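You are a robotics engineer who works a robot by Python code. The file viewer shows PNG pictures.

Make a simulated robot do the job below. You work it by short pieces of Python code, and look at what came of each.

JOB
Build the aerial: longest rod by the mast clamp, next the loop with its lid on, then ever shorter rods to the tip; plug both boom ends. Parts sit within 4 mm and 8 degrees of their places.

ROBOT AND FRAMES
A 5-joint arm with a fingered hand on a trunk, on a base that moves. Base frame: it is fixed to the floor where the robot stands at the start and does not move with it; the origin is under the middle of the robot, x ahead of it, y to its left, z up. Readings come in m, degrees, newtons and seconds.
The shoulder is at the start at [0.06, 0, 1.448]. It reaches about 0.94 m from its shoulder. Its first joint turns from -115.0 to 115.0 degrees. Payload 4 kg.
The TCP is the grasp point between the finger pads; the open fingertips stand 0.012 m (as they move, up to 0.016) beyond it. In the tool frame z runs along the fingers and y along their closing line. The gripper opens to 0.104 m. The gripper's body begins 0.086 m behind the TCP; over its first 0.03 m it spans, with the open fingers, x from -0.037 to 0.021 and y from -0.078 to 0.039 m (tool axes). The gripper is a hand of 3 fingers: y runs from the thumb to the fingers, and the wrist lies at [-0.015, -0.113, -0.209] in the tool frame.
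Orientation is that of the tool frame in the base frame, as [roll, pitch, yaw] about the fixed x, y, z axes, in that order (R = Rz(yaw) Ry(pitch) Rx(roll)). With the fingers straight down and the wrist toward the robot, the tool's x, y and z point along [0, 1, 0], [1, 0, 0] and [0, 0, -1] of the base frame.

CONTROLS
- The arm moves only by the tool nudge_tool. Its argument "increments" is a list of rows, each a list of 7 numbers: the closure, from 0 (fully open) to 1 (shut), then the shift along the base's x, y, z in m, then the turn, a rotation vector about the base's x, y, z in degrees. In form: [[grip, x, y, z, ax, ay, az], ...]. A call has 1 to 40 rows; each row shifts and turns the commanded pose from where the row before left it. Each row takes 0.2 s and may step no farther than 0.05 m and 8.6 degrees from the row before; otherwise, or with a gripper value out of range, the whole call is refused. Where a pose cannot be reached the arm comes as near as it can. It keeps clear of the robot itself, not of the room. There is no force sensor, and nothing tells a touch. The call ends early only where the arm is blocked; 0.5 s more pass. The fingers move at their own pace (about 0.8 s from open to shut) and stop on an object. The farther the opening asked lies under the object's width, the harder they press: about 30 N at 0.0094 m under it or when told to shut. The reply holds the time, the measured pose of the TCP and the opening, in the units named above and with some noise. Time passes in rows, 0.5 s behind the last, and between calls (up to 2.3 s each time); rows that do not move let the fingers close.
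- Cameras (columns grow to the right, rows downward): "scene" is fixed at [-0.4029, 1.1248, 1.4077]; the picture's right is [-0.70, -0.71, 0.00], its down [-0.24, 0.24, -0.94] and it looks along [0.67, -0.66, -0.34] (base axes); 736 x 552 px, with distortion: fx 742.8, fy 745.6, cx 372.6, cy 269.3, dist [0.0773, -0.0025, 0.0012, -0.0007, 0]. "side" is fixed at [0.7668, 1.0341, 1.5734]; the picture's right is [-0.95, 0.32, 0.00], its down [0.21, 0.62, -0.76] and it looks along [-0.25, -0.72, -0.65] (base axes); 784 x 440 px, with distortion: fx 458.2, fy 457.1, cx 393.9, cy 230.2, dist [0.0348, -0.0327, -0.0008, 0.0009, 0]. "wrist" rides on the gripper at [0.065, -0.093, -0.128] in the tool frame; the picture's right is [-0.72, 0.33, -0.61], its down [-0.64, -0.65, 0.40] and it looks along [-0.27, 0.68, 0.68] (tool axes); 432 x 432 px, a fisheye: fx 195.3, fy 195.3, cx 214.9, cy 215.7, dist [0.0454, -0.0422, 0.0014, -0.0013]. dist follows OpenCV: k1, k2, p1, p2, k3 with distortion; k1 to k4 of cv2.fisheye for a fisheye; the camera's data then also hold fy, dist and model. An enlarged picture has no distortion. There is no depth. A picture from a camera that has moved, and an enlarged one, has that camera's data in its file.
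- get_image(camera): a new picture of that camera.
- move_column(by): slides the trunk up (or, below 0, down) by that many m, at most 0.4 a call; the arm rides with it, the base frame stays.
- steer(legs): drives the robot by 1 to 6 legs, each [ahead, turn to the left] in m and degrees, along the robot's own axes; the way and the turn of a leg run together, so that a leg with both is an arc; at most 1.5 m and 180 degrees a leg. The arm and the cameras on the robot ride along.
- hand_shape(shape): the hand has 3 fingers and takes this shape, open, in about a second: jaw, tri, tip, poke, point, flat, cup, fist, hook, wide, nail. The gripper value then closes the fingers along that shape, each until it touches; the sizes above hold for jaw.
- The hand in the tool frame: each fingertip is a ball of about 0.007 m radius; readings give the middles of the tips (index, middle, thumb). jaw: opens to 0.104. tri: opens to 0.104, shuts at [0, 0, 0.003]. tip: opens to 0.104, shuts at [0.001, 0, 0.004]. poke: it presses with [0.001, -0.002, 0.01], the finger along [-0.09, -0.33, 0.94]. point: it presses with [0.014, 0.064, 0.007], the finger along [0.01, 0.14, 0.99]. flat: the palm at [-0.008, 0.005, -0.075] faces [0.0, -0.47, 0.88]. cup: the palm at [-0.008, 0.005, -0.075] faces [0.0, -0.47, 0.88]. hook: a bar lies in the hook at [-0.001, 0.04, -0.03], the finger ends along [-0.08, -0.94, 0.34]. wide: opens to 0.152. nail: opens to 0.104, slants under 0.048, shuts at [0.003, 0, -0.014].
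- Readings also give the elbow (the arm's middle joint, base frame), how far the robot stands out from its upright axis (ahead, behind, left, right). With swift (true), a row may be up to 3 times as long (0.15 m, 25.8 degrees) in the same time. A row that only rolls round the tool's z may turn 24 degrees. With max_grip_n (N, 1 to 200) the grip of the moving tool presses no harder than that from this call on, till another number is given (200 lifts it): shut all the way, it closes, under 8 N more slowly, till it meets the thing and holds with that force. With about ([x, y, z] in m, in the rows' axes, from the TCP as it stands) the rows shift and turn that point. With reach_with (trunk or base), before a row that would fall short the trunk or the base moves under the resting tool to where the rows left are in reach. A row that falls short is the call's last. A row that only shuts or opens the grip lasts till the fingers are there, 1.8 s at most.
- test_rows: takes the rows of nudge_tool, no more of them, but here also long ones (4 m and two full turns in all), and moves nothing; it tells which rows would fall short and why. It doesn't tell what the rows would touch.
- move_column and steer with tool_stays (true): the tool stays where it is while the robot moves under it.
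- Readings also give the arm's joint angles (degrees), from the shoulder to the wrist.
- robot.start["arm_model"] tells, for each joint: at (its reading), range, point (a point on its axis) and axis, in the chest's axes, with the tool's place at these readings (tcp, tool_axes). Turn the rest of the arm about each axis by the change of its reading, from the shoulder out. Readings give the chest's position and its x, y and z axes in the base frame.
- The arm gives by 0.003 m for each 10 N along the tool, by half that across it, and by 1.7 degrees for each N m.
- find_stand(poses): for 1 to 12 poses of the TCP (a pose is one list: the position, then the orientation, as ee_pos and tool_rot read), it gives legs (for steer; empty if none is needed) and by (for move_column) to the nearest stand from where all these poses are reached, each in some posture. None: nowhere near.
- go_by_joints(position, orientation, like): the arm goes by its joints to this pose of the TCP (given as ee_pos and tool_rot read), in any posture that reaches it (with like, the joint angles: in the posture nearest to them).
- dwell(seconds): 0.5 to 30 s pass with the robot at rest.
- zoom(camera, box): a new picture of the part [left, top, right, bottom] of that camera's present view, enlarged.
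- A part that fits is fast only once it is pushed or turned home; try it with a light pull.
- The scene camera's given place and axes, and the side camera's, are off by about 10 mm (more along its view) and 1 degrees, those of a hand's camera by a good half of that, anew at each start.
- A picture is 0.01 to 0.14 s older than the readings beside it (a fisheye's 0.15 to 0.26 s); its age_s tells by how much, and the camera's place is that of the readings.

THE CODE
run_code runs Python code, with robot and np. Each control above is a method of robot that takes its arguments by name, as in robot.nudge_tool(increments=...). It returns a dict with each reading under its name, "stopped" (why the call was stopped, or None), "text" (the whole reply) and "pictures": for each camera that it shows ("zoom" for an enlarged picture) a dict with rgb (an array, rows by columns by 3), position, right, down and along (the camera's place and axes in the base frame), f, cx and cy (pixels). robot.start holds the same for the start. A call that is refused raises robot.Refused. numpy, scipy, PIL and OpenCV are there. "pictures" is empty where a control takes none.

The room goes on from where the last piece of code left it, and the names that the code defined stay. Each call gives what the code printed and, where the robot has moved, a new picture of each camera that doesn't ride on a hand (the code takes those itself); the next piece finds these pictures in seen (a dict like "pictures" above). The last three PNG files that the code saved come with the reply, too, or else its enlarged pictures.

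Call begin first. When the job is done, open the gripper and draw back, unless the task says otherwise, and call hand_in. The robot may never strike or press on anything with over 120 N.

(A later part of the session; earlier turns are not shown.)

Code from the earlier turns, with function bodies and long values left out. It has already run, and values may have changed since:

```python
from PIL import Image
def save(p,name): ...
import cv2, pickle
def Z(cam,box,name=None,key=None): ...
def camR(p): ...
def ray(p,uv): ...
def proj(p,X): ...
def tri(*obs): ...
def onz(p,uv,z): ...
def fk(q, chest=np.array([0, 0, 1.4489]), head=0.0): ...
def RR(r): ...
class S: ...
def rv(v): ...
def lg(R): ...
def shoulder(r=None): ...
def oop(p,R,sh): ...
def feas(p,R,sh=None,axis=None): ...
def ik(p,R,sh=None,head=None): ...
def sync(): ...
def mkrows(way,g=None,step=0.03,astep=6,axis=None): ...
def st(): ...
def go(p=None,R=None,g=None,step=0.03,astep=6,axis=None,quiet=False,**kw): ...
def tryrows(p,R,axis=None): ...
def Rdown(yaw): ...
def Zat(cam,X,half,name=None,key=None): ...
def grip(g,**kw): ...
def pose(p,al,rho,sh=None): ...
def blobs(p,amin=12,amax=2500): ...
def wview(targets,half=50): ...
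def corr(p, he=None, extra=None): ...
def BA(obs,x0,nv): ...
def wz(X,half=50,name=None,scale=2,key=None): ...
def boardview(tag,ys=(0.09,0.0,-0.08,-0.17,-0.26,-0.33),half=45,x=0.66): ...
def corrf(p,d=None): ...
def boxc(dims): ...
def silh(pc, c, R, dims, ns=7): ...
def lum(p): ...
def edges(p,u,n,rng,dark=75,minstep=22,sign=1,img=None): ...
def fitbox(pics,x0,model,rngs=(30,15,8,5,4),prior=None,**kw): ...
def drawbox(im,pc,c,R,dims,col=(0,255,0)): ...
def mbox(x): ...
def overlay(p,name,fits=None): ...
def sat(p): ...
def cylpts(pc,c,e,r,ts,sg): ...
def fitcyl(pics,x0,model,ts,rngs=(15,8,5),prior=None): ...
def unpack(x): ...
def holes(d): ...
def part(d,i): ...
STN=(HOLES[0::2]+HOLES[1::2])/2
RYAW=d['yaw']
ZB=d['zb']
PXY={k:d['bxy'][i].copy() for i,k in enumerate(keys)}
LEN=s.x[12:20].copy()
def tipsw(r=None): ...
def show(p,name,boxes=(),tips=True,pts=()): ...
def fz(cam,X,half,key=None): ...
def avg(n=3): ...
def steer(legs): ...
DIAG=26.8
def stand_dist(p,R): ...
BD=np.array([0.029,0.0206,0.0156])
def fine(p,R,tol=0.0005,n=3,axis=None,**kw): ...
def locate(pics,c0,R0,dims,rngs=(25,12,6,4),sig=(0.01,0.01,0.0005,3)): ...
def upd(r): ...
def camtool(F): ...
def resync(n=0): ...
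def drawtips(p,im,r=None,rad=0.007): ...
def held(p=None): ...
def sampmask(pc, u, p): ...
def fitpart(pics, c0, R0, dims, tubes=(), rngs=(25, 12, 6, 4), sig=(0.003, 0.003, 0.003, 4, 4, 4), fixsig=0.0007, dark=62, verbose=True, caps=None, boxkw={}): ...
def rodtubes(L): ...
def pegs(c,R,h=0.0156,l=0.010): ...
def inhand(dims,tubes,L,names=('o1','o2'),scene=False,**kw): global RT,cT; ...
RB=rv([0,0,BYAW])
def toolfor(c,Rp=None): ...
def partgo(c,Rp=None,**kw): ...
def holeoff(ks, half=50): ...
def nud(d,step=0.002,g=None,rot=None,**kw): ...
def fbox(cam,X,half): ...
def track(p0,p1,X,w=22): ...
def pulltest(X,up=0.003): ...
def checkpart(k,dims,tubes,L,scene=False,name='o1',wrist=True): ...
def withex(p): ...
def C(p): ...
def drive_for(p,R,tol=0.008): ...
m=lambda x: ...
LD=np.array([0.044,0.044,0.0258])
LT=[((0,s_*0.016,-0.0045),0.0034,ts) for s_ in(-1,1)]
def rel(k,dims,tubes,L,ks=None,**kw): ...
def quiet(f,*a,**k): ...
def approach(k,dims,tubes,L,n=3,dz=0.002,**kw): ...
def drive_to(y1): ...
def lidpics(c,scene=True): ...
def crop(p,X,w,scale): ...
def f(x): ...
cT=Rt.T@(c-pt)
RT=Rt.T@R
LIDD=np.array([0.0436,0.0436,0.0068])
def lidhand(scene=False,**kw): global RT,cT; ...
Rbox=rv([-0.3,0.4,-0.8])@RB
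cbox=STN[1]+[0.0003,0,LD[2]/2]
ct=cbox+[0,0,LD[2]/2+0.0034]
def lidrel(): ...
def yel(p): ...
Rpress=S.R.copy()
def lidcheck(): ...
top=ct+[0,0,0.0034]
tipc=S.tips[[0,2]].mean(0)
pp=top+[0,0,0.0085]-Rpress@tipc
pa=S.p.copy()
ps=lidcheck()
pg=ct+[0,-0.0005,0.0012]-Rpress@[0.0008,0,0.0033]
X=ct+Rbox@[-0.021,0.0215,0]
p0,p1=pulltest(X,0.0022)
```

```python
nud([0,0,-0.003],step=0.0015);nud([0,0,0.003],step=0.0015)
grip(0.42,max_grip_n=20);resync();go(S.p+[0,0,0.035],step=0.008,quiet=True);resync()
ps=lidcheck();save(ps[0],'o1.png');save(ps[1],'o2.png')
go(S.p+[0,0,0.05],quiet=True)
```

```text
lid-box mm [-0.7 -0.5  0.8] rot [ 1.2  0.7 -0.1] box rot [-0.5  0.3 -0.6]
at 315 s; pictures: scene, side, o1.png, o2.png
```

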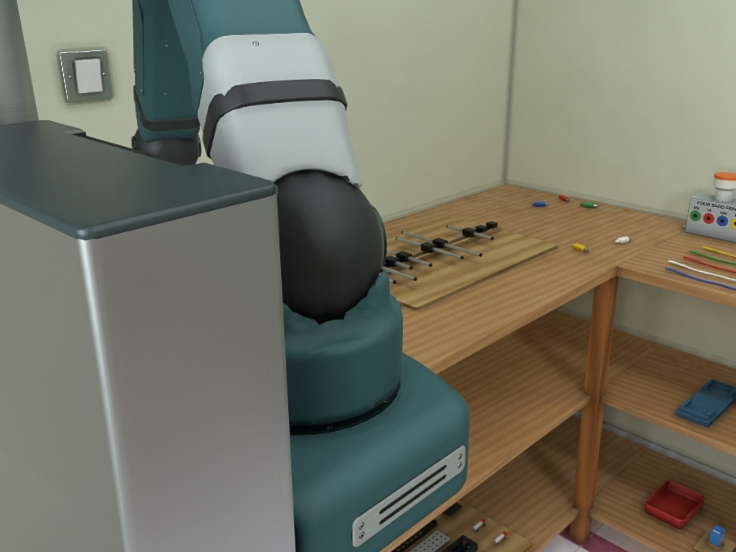

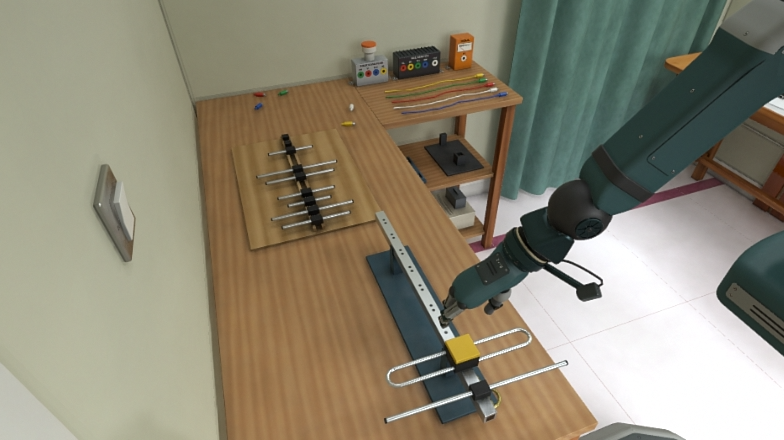

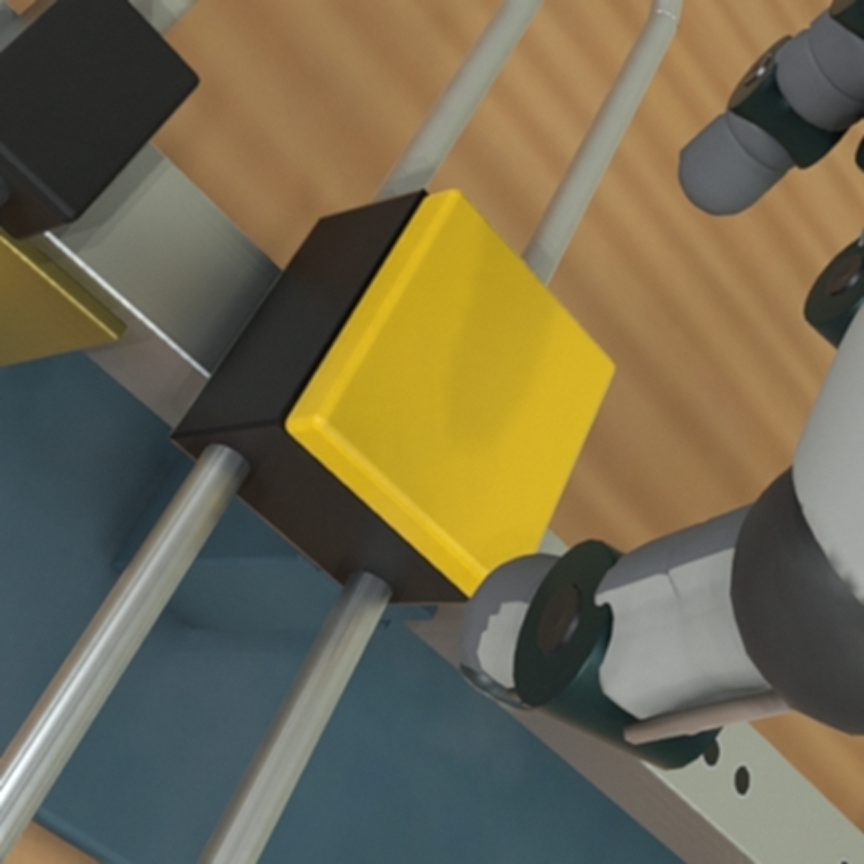

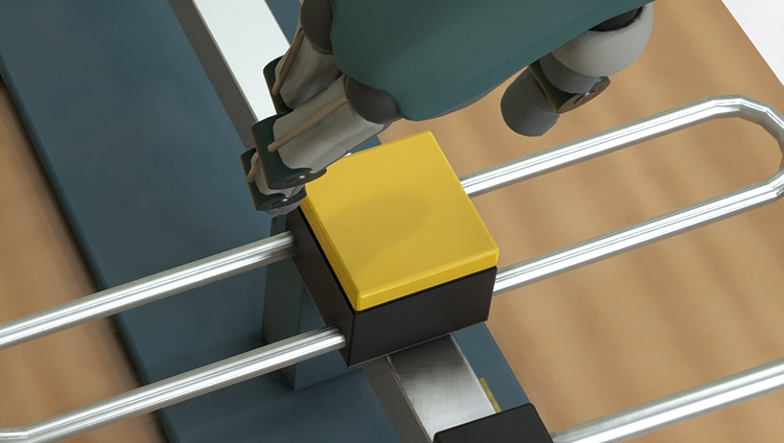

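```python
RR0=rv([0,0,RYAW])
def pickrod(k):
    global cT,RT
    c0=np.array([*PXY[k],ZB+0.008]);Rg=Rdown(RYAW-DIAG);pk=c0+[0,0,0.0033]
    assert S.m[2]>0.97
    drive_for(pk,Rg)
    go(pk+[0,0,0.12],Rg,g=0.5,quiet=True);go(pk+[0,0,0.06],Rg,quiet=True);resync();go(pk+[0,0,0.03],Rg,step=0.015,quiet=True);resync()
    ps=[wz(c0,45),fz('side',c0,66)]+[wz(c0+s_*RR0[:,0]*min(0.085,LEN[k]/2-0.02),55) for s_ in(-1,1)]
    c,R=fitpart(ps,c0,RR0,BD,rodtubes(LEN[k]),sig=(.003,.003,.0007,.2,.2,3));n=len(S.fitdata)
    show(ps[0],'o3',[(c,R,BD)])
    if np.linalg.norm(c-c0)>0.0035 or abs(lg(R@RR0.T)[2])>2 or sum(len(d_[5]) for d_ in S.fitdata if d_[0]=='b' and d_[1] is ps[0])<25:
        print('NOT AS MAPPED');return False
    pk=pk+0.5*np.r_[(c-c0)[:2],0]
    go(pk+[0,0,0.012],Rg,step=0.01,quiet=True);resync();d=pk-S.m;nud(np.r_[0.7*d[:2],-0.012+0.7*(d[2]+0.012)],step=0.005);resync();print('at grip mm',((S.m-pk)*1000).round(1))
    grip(1.0,max_grip_n=7);r=grip(1.0,max_grip_n=22);resync();print('gap',r['finger_gap'],S.tips[[0,2]].ravel())
    if not 0.022<r['finger_gap']<0.034: print('ODD GAP');return False
    cT=np.array([0.0015,-0.0007,0.0045]);RT=Rg.T@RR0
    nud([0,0,0.016],step=0.005);go(S.p+[0,0,0.05],step=0.02,quiet=True);go(S.p+[0,0,0.08],quiet=True)
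    inhand(BD,rodtubes(LEN[k]),LEN[k]);return True
print(S.m);pickrod(6)
```

```text
[0.5166 0.6391 0.9603]
Traceback (most recent call last):
  File "code63", line 21, in <module>
    print(S.m);pickrod(6)
               ~~~~~~~^^^
  File "code63", line 6, in pickrod
    assert S.m[2]>0.97
           ^^^^^^^^^^^
AssertionError
at 315 s; pictures: none, as the robot has not moved
```

```python
resync();print(S.m);pickrod(6)
```

```text
[0.5172 0.639  1.0121]
base [-0.0104, 0.2223, -88.7] tcp [ 0.5294 -0.0144  1.0113]
stand error 0.0069
fit d mm [-0.2 -0.  -0.7] deg [-0.   0.   0.1] sd [0.21 0.3  0.46 0.2  0.14 0.11] cams [ 0.3 -0.5  0.6  0.   0.   0. ] n 250 med 0.34
at grip mm [ 0.  -0.2  0.3]
gap 0.0303 [ 0.0005  0.0203  0.0039  0.0005 -0.0224  0.0031]
fit d mm [ 0.4 -1.5  0.8] deg [ 0.8 -0.1 -0.6] sd [0.24 0.31 0.4  1.28 0.16 0.15] cams [ 0.  -0.4  0.7  0.   0.   0. ] n 235 med 0.34
cT mm [0.3 0.3 3.7] part rot vs boom [ 0.6  0.2 -0.6]
at 334 s; pictures: scene, side, o3.png, o1.png, o2.png
```

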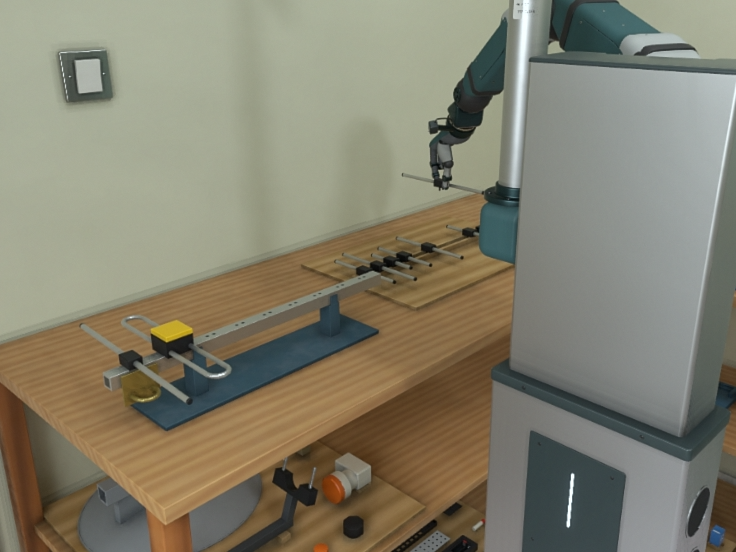

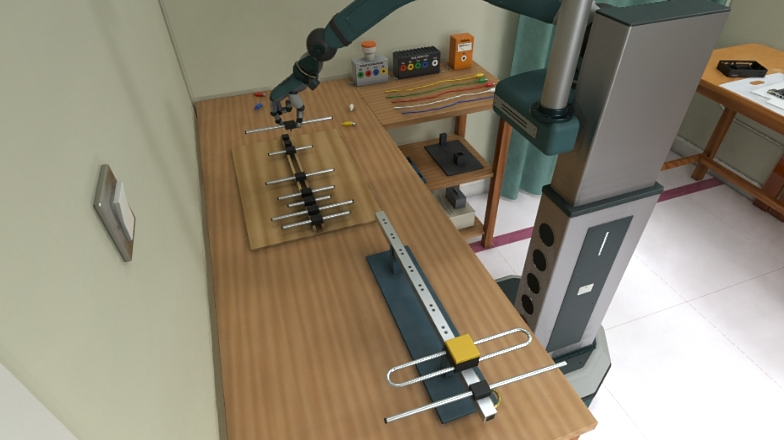

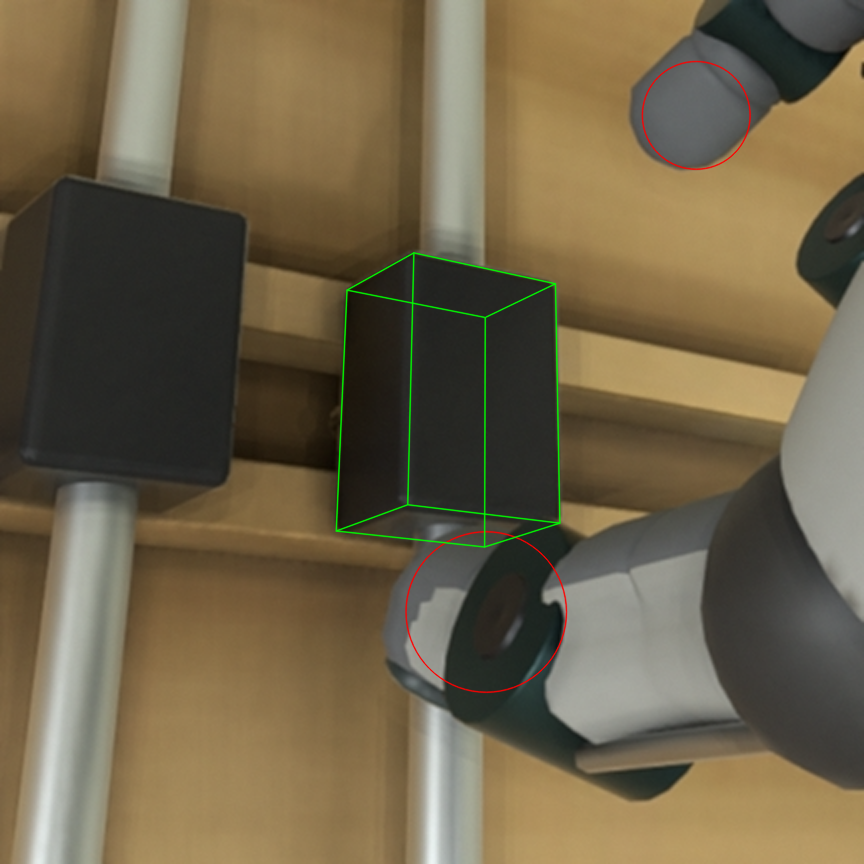

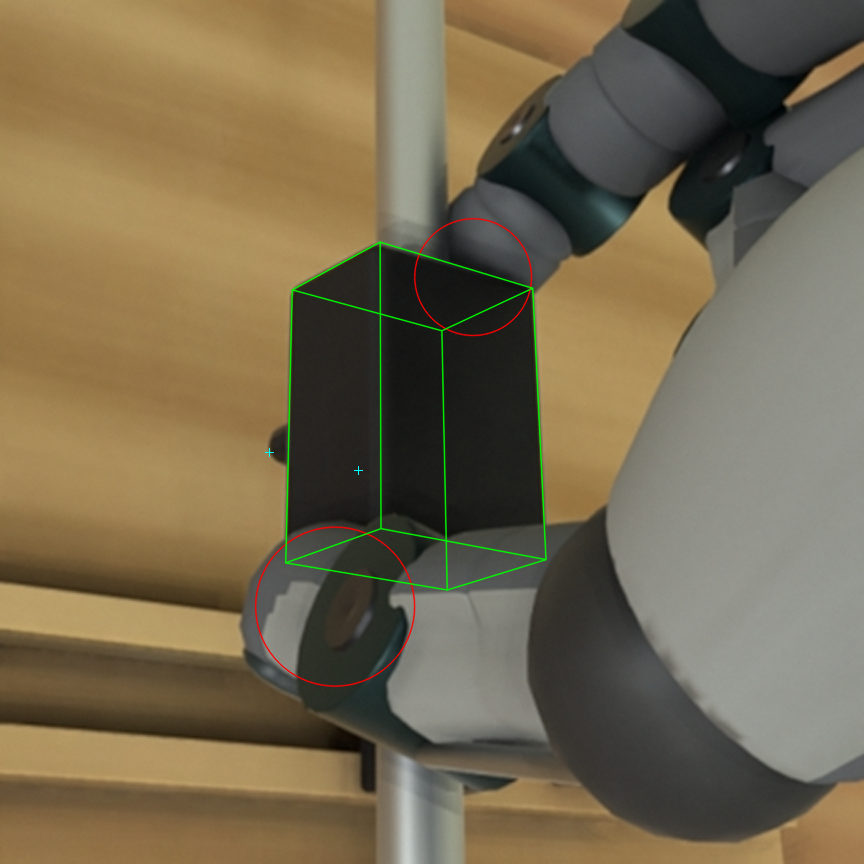

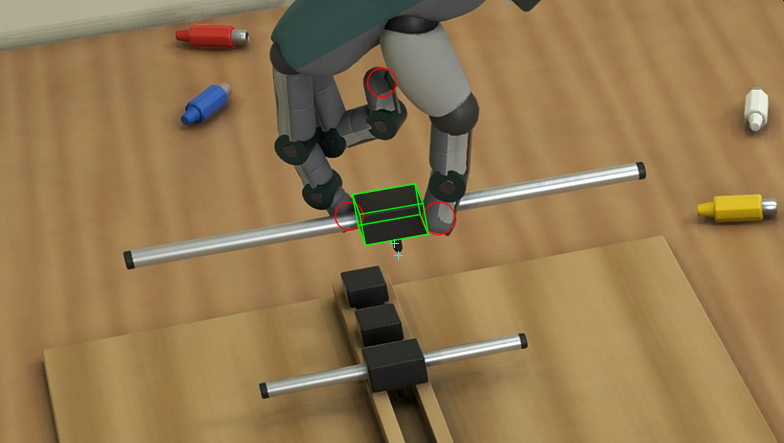

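```python
def hoverrod(k,s_):
    L=LEN[k];tb=rodtubes(L);ct=STN[s_]+[0,0,0.008]
    go(S.p+[-0.13*np.cos(np.radians(26)),0.13*np.sin(np.radians(26)),0.0],quiet=True);resync()
    drive_for(*toolfor(ct))
    partgo(ct+[0,0,0.045],step=0.02,quiet=True);e=rel(s_,BD,tb,L)
    partgo(ct+[0,0,0.019],step=0.01,quiet=True)
    return approach(s_,BD,tb,L,n=3,dz=0.003)
def seatrod(k,s_,e):
    L=LEN[k];tb=rodtubes(L)
    if np.linalg.norm(e[:2])>0.003 or np.abs(S.erot).max()>2.5 or not 0.002<e[2]<0.009: print('NOT ALIGNED');return False
    nud([-e[0],-e[1],0]);nud([0,0,-e[2]-0.004]);e=quiet(rel,s_,BD,tb,L);print('half in',(e*1000).round(1),S.erot.round(1))
    if e[2]>-0.002 or np.abs(S.erot).max()>4: print('NOT IN');return False
    nud([0,0,-0.0045],step=0.0015);e=quiet(rel,s_,BD,tb,L);print('down',(e*1000).round(1),S.erot.round(1));z0=cT[2]
    if e[2]>-0.0062: print('NOT DOWN');return False
    nud([0,0,-0.0075],step=0.0015);e=quiet(rel,s_,BD,tb,L);print('pressed',(e*1000).round(1),S.erot.round(1),'slid',round((z0-cT[2])*1000,1))
    nud([0,0,0.0068],step=0.0015);resync();c,R=held()
    X1=c+R[:,0]*L/2;X2=c+R@[0,0.0103,0.004]
    bx_=fbox('side',c+R[:,0]*L/4,66);p0=Z('side',bx_);pa=S.p.copy()
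    nud([0,0,0.003],step=0.0015);p1=Z('side',bx_);t1=track(p0,p1,X1,14);t2=track(p0,p1,X2,12);print('pull: end',t1,'block',t2,'tcp',((np.array(S.r['ee_pos'])-pa)*1000).round(1))
    nud([0,0,-0.003],step=0.0015)
    return abs(t2[1])<0.8 and abs(t1[1])<1.2
def letgo(k,s_):
    nud([0,0,-0.005],step=0.0015);nud([0,0,0.0045],step=0.0015)
    grip(0.5);resync();go(S.p+[0,0,0.03],step=0.008,quiet=True);resync()
    checkpart(s_,BD,rodtubes(LEN[k]),LEN[k]);go(S.p+[0,0,0.07],quiet=True);resync()
e=hoverrod(6,2)
```

```text
base [-0.0283, 0.8836, -88.5] tcp [0.534  0.5748 0.9774]
stand error 0.0061
fit d mm [ 0.2 -0.1 -0.1] deg [-1.2 -1.2  0.4] sd [0.22 0.29 0.37 1.4  0.64 0.48] cams [ 0.   0.6 -0.5  0.   0.   0. ] n 247 med 0.34
cT mm [0.3 0.5 3.8] part rot vs boom [-1.3 -1.  -0.1]
holes [(np.int64(4), [-0.4, -0.8]), (np.int64(5), [-0.3, -0.8]), (np.int64(4), [-0.4, -0.8]), (np.int64(5), [-0.4, -0.8])]
peg tips minus holes mm: wrist [-0.4 -1.  37.6] side [-0.7 -1.2 37. ] gap 0.0282
  e [ 0.6  1.6 11.8] rot [-0.8  0.1 -0. ] gap 0.0282
  e [0.  2.5 7.7] rot [-0.8  0.9 -0.6] gap 0.0282
  e [-0.2  1.4  4.4] rot [-1.1  0.5 -0.4] gap 0.0282
mean e [0.1 1.8 4.9] [-0.9  0.5 -0.3]
at 346 s; pictures: scene, side, o1.png, o2.png
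```

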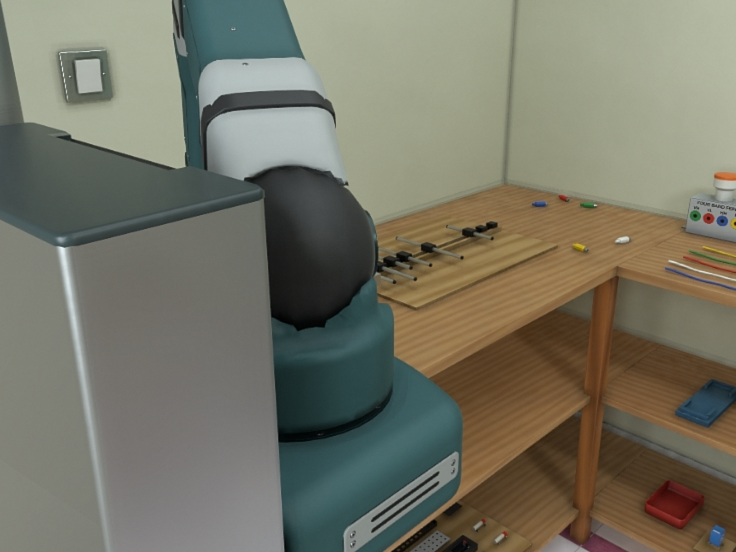

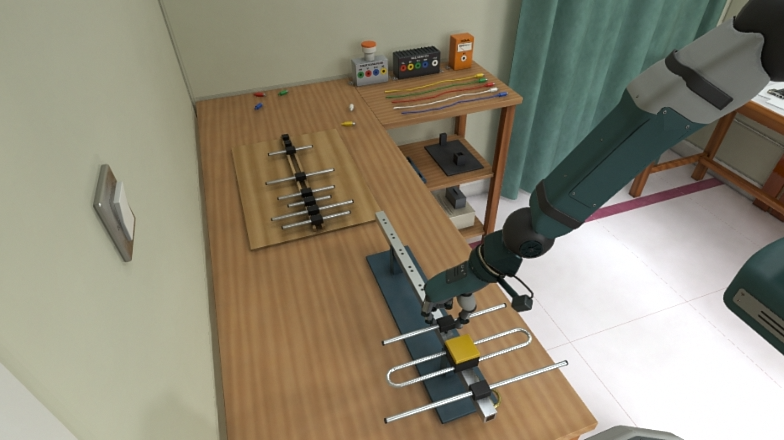

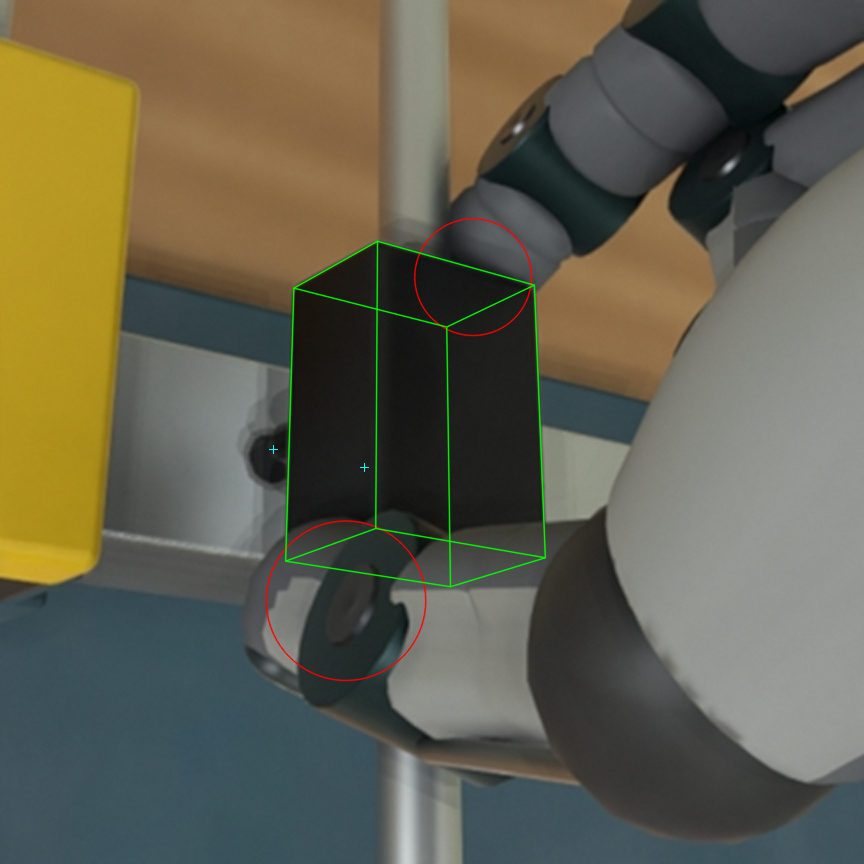

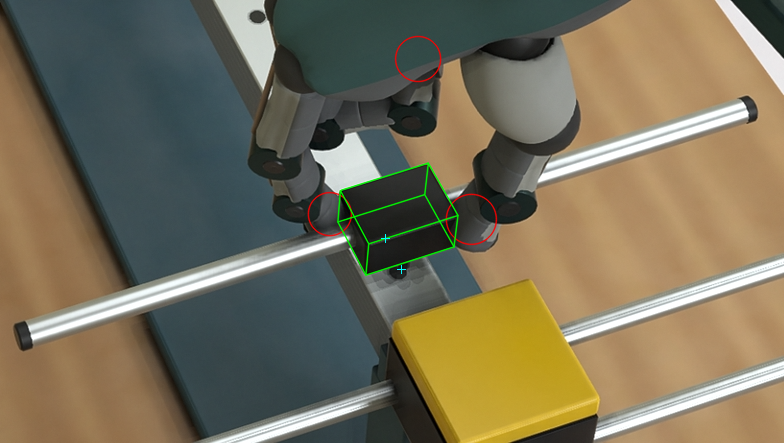

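```python
ok=seatrod(6,2,e);print(ok)
if ok: letgo(6,2)
```

```text
half in [ 0.4 -0.5 -2. ] [-2.  -0.2 -0.4]
down [ 0.2 -0.1 -7.6] [-2.1  0.2 -0.4]
pressed [ 0.3 -1.6 -9.2] [-3.4 -1.6 -0. ] slid 0.1
pull: end (array([-0.2, -0.2]), 0.1, 1.0) block (array([-0.6,  0.2]), -0.12, 0.99) tcp [-0.   1.2  0.4]
True
fit d mm [-0.1 -0.  -0.7] deg [-2.1  0.3 -1.6] sd [0.15 0.27 0.41 1.55 0.8  0.5 ] cams [ 0.2 -0.3  0.1  0.   0.   0. ] n 261 med 0.36
sits: off mm [-0.1 -0.  -0.7] deg [-2.1  0.3 -1.6]
at 361 s; pictures: scene, side, o2.png, o1.png
```

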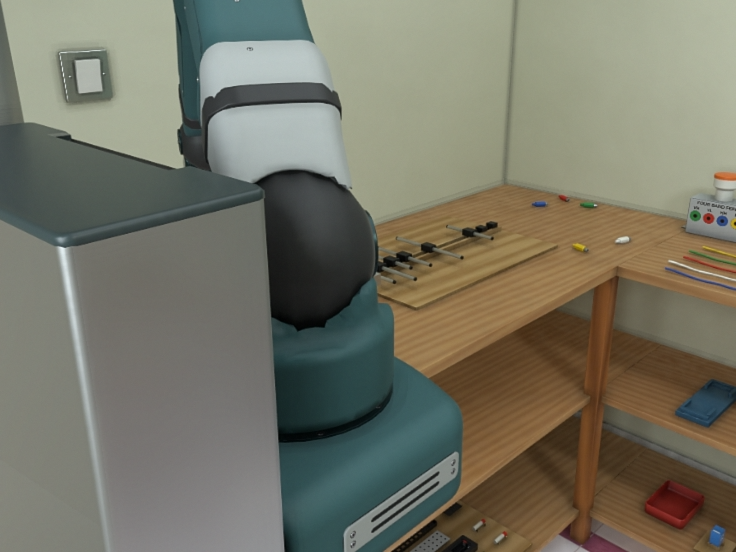

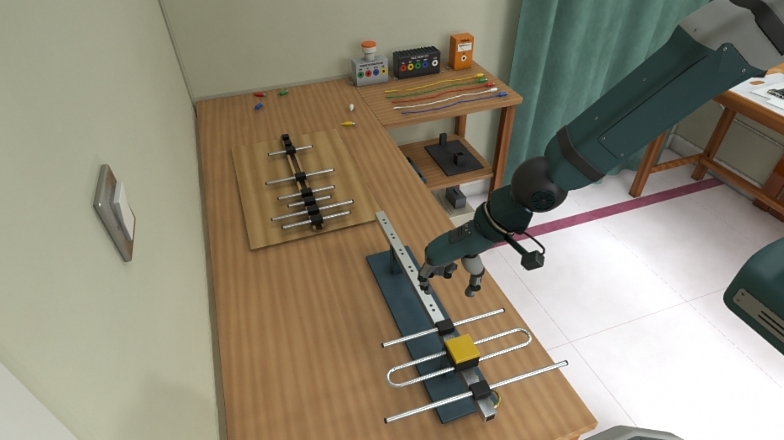

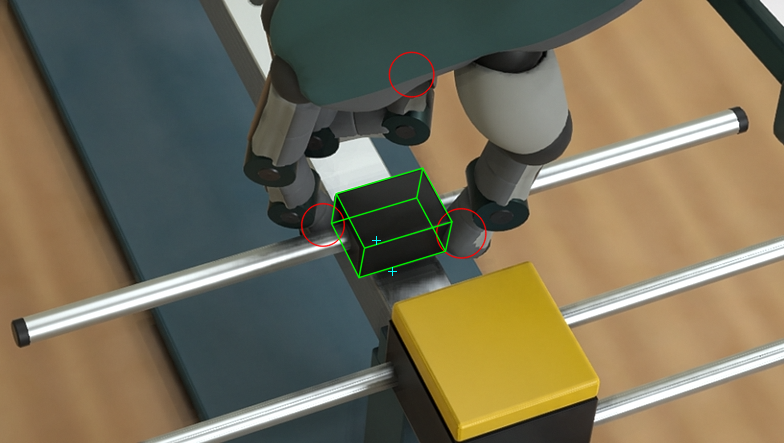

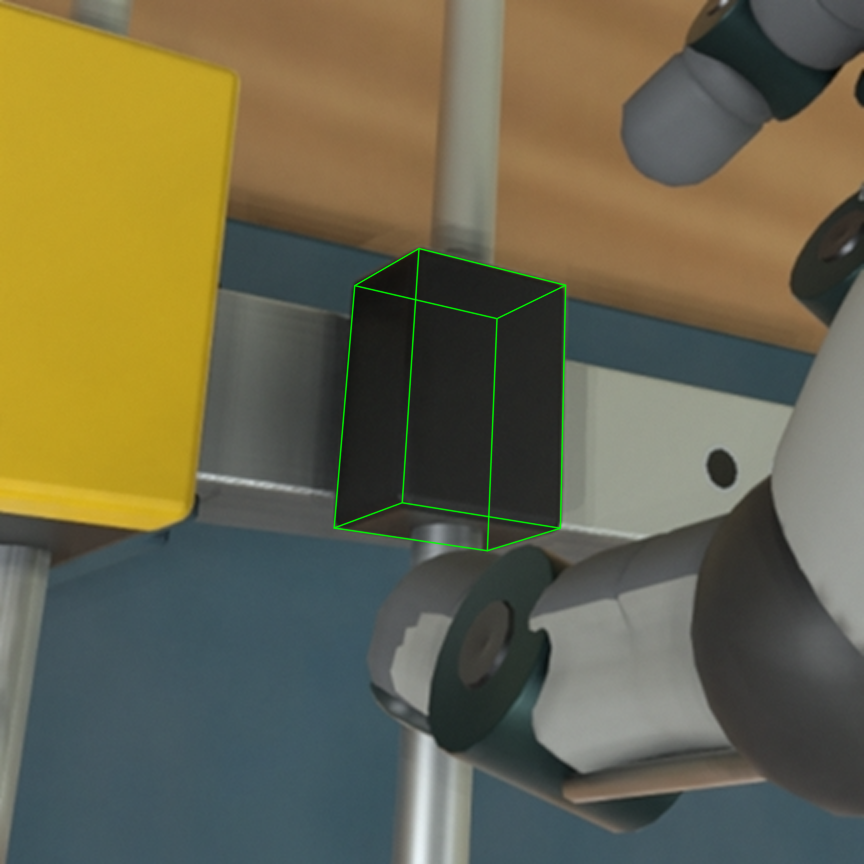

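```python
if pickrod(1): e=hoverrod(1,3)
```

```text
base [-0.0154, 0.4264, -88.3] tcp [0.5317 0.117  1.0027]
stand error -0.0013
fit d mm [ 0.9 -0.  -0.2] deg [-0.  -0.   0.1] sd [0.22 0.3  0.46 0.2  0.16 0.13] cams [-0.2 -0.1  0.   0.   0.   0. ] n 212 med 0.33
at grip mm [-0.7 -0.2 -0. ]
gap 0.0284 [-0.0007  0.0208  0.0037 -0.0004 -0.0235  0.0034]
fit d mm [-0.1 -2.1  1. ] deg [0.  0.6 3.5] sd [0.25 0.32 0.41 1.32 0.24 0.21] cams [ 0.4 -0.8  1.   0.   0.   0. ] n 221 med 0.42
cT mm [-0.4  0.1  3.5] part rot vs boom [0.4 0.4 3.1]
base [-0.0257, 0.87, -88.2] tcp [0.5301 0.5578 0.9772]
base [-0.0261, 0.8582, -88.6] tcp [0.5309 0.5481 0.977 ]
stand error -0.0
fit d mm [ 0.3  1.8 -0. ] deg [-0.4 -1.7 -4.4] sd [0.23 0.32 0.4  1.56 0.86 0.68] cams [-0.3  0.1 -0.   0.   0.   0. ] n 223 med 0.35
cT mm [ 1.3 -0.5  3.5] part rot vs boom [-0.5 -1.5 -4.2]
holes [(np.int64(6), [0.1, 0.3]), (np.int64(7), [0.1, 0.3]), (np.int64(6), [0.1, 0.4]), (np.int64(7), [0.1, 0.3])]
peg tips minus holes mm: wrist [-1.6  1.6 38. ] side [-1.9  2.  38. ] gap 0.0278
  e [ 1.5 -1.4 10.9] rot [-1.9 -0.2 -5.8] gap 0.0263
  e [ 1.5 -2.2  9. ] rot [-2.6  0.3 -3.6] gap 0.0263
  e [ 0.9 -4.2  5.7] rot [-3.5  0.6 -0.2] gap 0.0266
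mean e [ 1.3 -2.6  5.5] [-2.7  0.3 -3.2]
at 391 s; pictures: scene, side, o3.png, o1.png, o2.png
```

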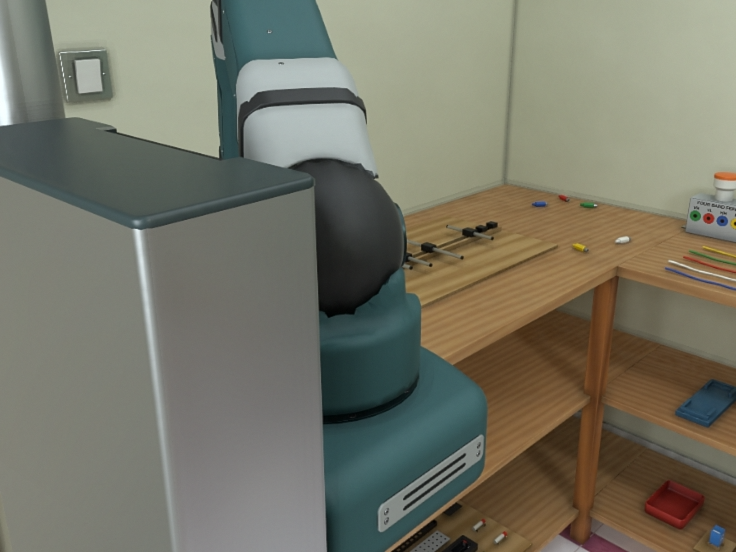

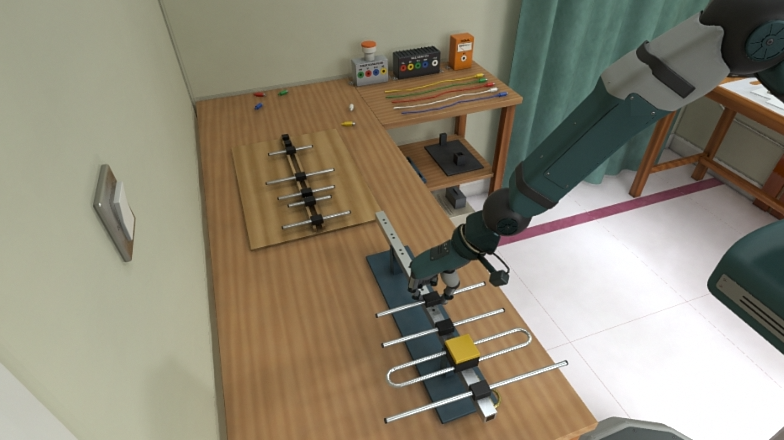

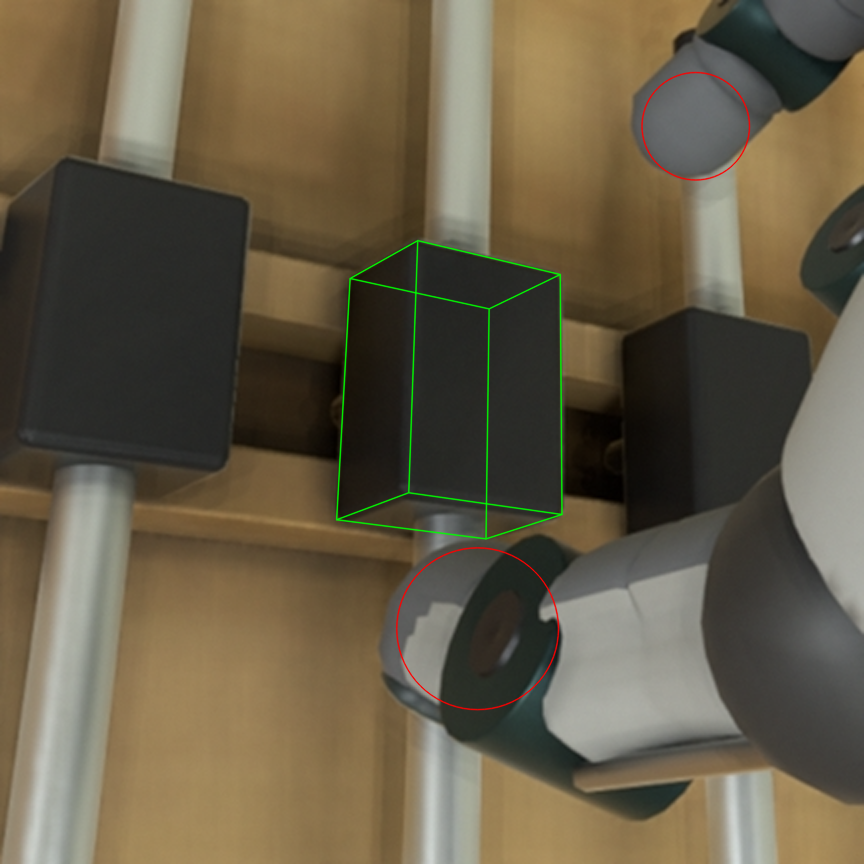

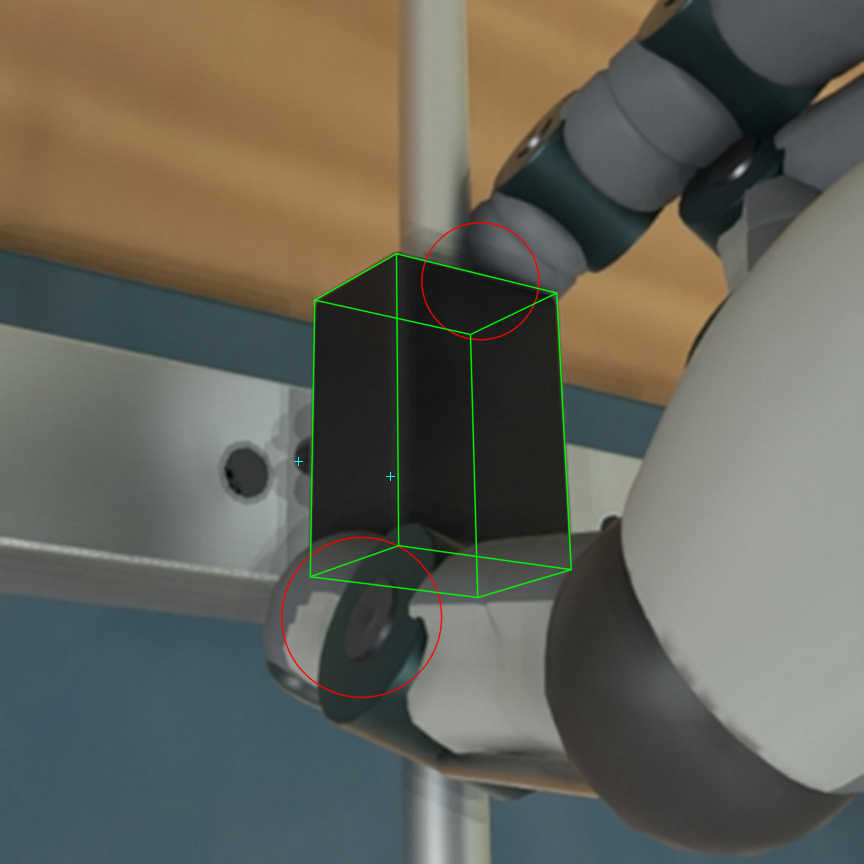

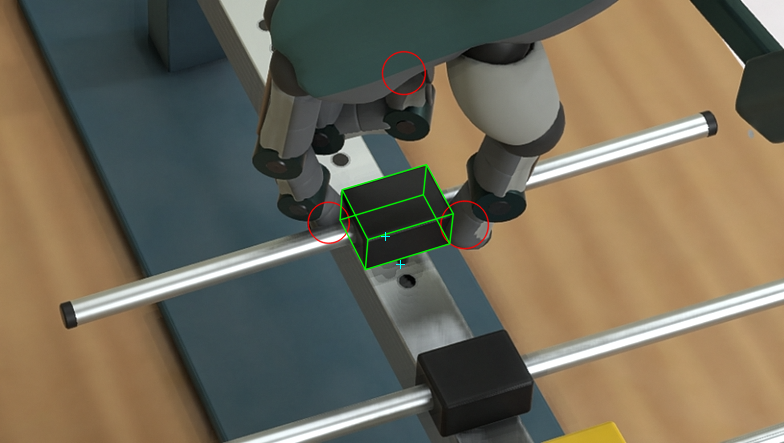

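```python
for r in S.log[-28:]:print(r['clock'],r['finger_gap'],(np.array(r['fingertips'])[[0,2]]*1000).round(1).tolist())
for i in range(4):
    upd(robot.dwell(seconds=1));e=quiet(rel,3,BD,rodtubes(LEN[1]),LEN[1]);print((e*1000).round(1),S.erot.round(1),(S.tips[[0,2]]*1000).round(1).tolist())
```

```text
367.2 0.0524 [[-0.8, 33.2, 4.6], [0.2, -34.4, 3.3]]
368.2 0.0524 [[-0.8, 33.2, 4.6], [0.2, -34.4, 3.3]]
368.7 0.0524 [[-0.8, 33.2, 4.6], [0.2, -34.4, 3.3]]
369.4 0.0524 [[-0.8, 33.2, 4.6], [0.2, -34.4, 3.3]]
369.9 0.0524 [[-0.8, 33.2, 4.6], [0.2, -34.4, 3.3]]
370.8 0.0524 [[-0.8, 33.2, 4.6], [0.2, -34.4, 3.3]]
371.3 0.0524 [[-0.8, 33.2, 4.6], [0.2, -34.4, 3.3]]
373.0 0.0328 [[-0.4, 20.5, 5.2], [0.8, -24.6, 2.4]]
373.7 0.0284 [[-0.7, 20.8, 3.7], [-0.4, -23.5, 3.4]]
374.2 0.0282 [[-0.7, 20.8, 3.7], [-0.4, -23.5, 3.4]]
375.4 0.028 [[0.4, 20.1, 4.1], [-0.4, -23.5, 3.4]]
376.4 0.0281 [[0.4, 20.1, 4.1], [-0.4, -23.5, 3.4]]
377.5 0.0281 [[0.9, 19.4, 3.9], [-0.4, -23.5, 3.4]]
378.0 0.0278 [[1.5, 19.9, 4.9], [-2.3, -23.1, 3.0]]
379.5 0.0278 [[1.5, 19.9, 4.9], [0.1, -23.1, 2.3]]
380.0 0.0278 [[1.5, 19.9, 4.9], [1.4, -23.5, 2.6]]
382.8 0.0278 [[1.5, 19.9, 4.9], [1.4, -23.5, 2.6]]
383.3 0.0278 [[1.5, 19.9, 4.9], [1.4, -23.5, 2.6]]
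383.9 0.0278 [[1.5, 19.9, 4.9], [1.4, -23.5, 2.6]]
384.4 0.0278 [[1.5, 19.9, 4.9], [1.4, -23.5, 2.6]]
385.4 0.0278 [[1.5, 19.9, 4.9], [1.4, -23.5, 2.6]]
385.9 0.0278 [[1.5, 19.9, 4.9], [1.4, -23.5, 2.6]]
387.7 0.026 [[0.3, 19.4, 4.0], [3.3, -22.0, 2.7]]
388.2 0.0263 [[0.3, 19.4, 4.0], [1.9, -22.3, 3.3]]
388.9 0.0263 [[0.3, 19.4, 4.0], [1.9, -22.3, 3.3]]
389.4 0.0263 [[0.3, 19.4, 4.0], [1.9, -22.3, 3.3]]
390.1 0.0265 [[0.1, 20.3, 4.0], [-0.9, -23.0, 1.9]]
390.6 0.0266 [[0.5, 19.7, 4.2], [-0.9, -23.0, 1.9]]
[ 0.9 -4.2  5.5] [-3.6  0.9 -0.6] [[0.5, 19.7, 4.2], [-0.9, -23.0, 1.9]]
[ 0.8 -4.3  5.6] [-4.1  0.9 -0.7] [[0.5, 19.7, 4.2], [-0.9, -23.0, 1.9]]
[ 1.3 -4.   5.5] [-4.2 -0.  -1.8] [[0.5, 19.7, 4.2], [1.0, -22.6, 3.2]]
[ 1.3 -3.6  5.7] [-4.4 -0.2 -1.7] [[0.5, 19.7, 4.2], [1.0, -22.6, 3.2]]
at 397 s; pictures: scene, side, o1.png, o2.png
```

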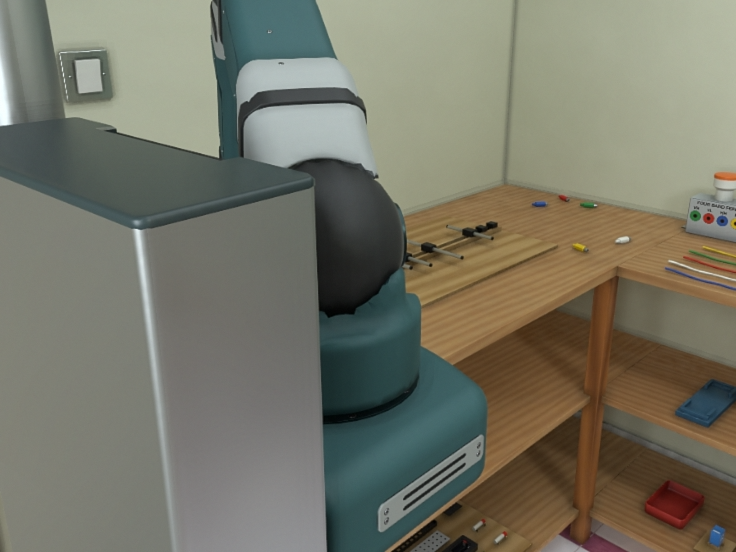

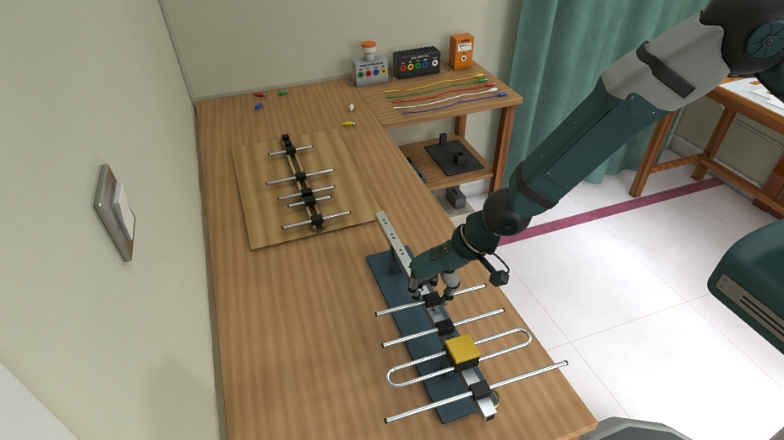

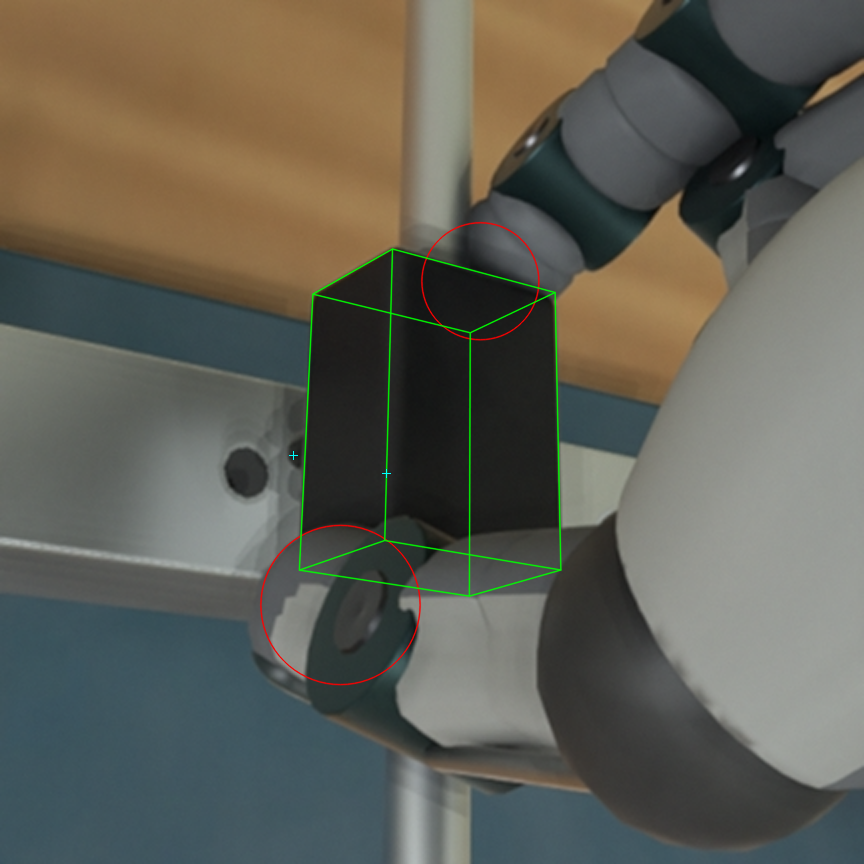

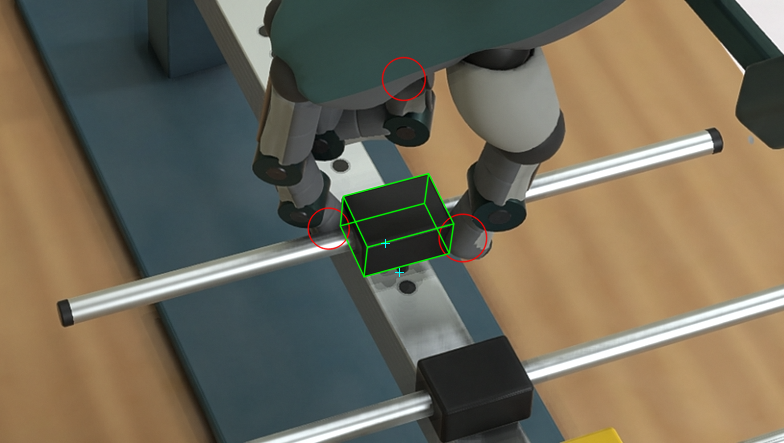

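```python
nud([0,0,0.006]);grip(1.0,max_grip_n=14)
for i in range(6):
    upd(robot.dwell(seconds=1));e=quiet(rel,3,BD,rodtubes(LEN[1]),LEN[1]);print((e*1000).round(1),S.erot.round(1),(S.tips[[0,2]]*1000).round(1).tolist(),S.r['finger_gap'])
```

```text
[-0.2 -3.3 10. ] [-3.6  1.  -1.2] [[0.5, 19.7, 4.2], [0.0, -22.5, 2.2]] 0.0276
[-0.2 -3.3 10.1] [-3.6  1.  -1.2] [[0.5, 19.7, 4.2], [0.0, -22.5, 2.2]] 0.0276
[-0.2 -3.3 10.1] [-3.6  1.1 -1.3] [[0.5, 19.7, 4.2], [0.0, -22.5, 2.2]] 0.0276
[-0.2 -3.4 10.1] [-3.7  1.1 -1.3] [[0.5, 19.7, 4.2], [0.0, -22.5, 2.2]] 0.0276
[-1.1 -2.  10.4] [-3.1  3.3 -4.2] [[1.4, 19.2, 4.5], [0.9, -24.3, 3.5]] 0.0289
[-0.6 -2.2 10.3] [-3.8  0.1 -1.5] [[1.4, 19.2, 4.5], [0.2, -23.7, 2.4]] 0.0285
at 407 s; pictures: scene, side, o1.png, o2.png
```

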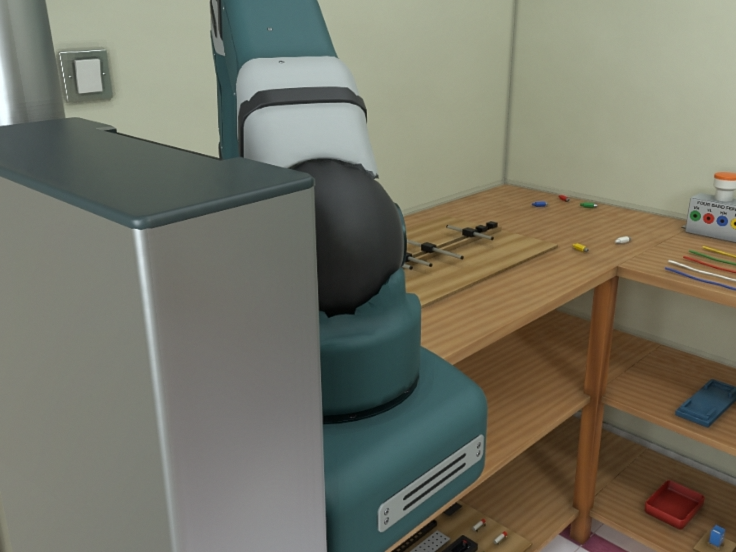

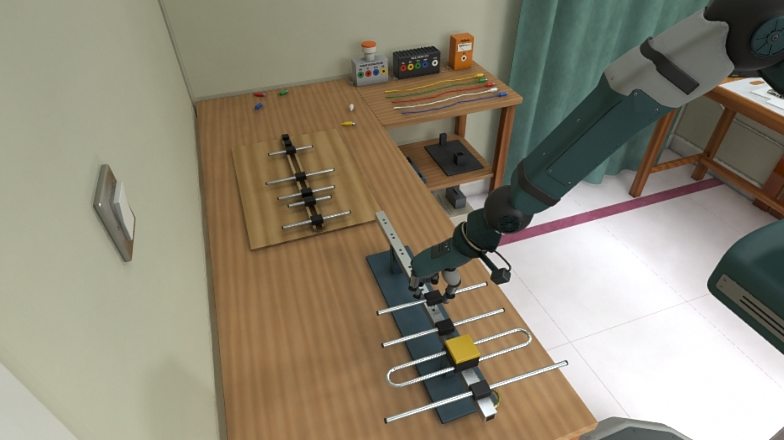

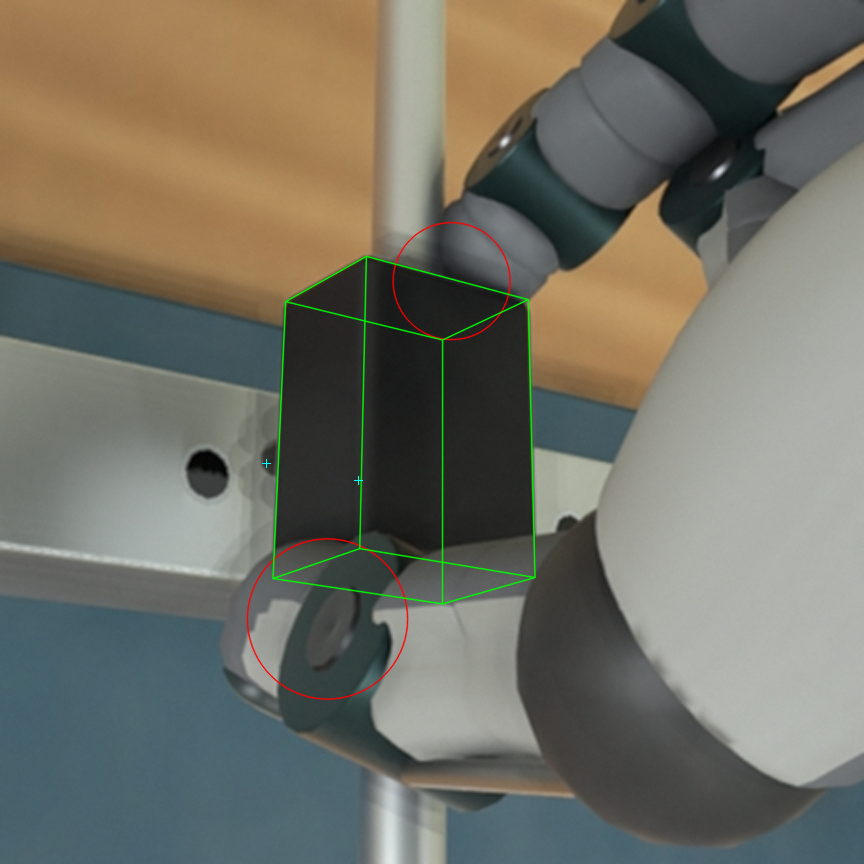

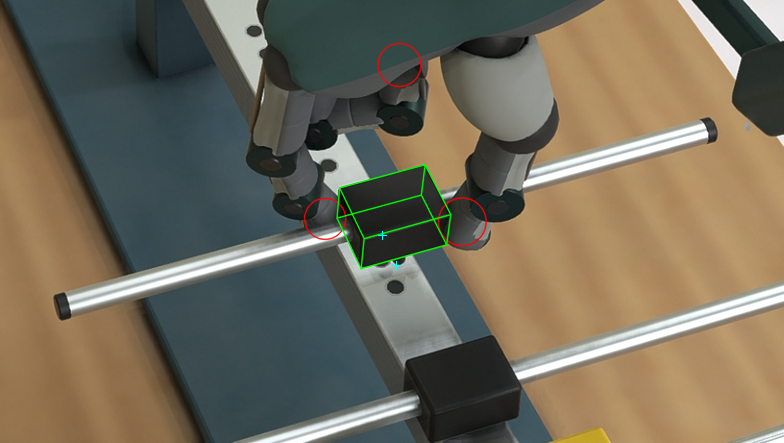

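```python
ct=STN[3]+[0,0,0.008];tb=rodtubes(LEN[1])
print(stand_dist(*toolfor(ct)))
partgo(ct+[0,0,0.016],rv([-1,0,0])@RB,step=0.005,astep=2)
e=approach(3,BD,tb,LEN[1],n=2,dz=0.003)
```

```text
0.07820159313040982
t 407.7 pos [0.5189, 0.5158, 0.92] err mm [-0.7 -1.6  0.9] rot err [-0.2 -0.2  0.1] gap 0.0285 q [-59.5, 50.9, 0.0, 96.8, 0.0, -2.4, -3.0] base [-0.0261, 0.8586, -88.6] chest z 1.2287
  e [-0.2 -2.2  9.6] rot [-3.7  0.7 -1.1] gap 0.0285
  e [ 0.9 -3.3  7.4] rot [-4.1  0.3 -1.2] gap 0.0287
mean e [ 0.4 -2.8  7. ] [-3.9  0.5 -1.2]
at 410 s; pictures: scene, side, o1.png, o2.png
```

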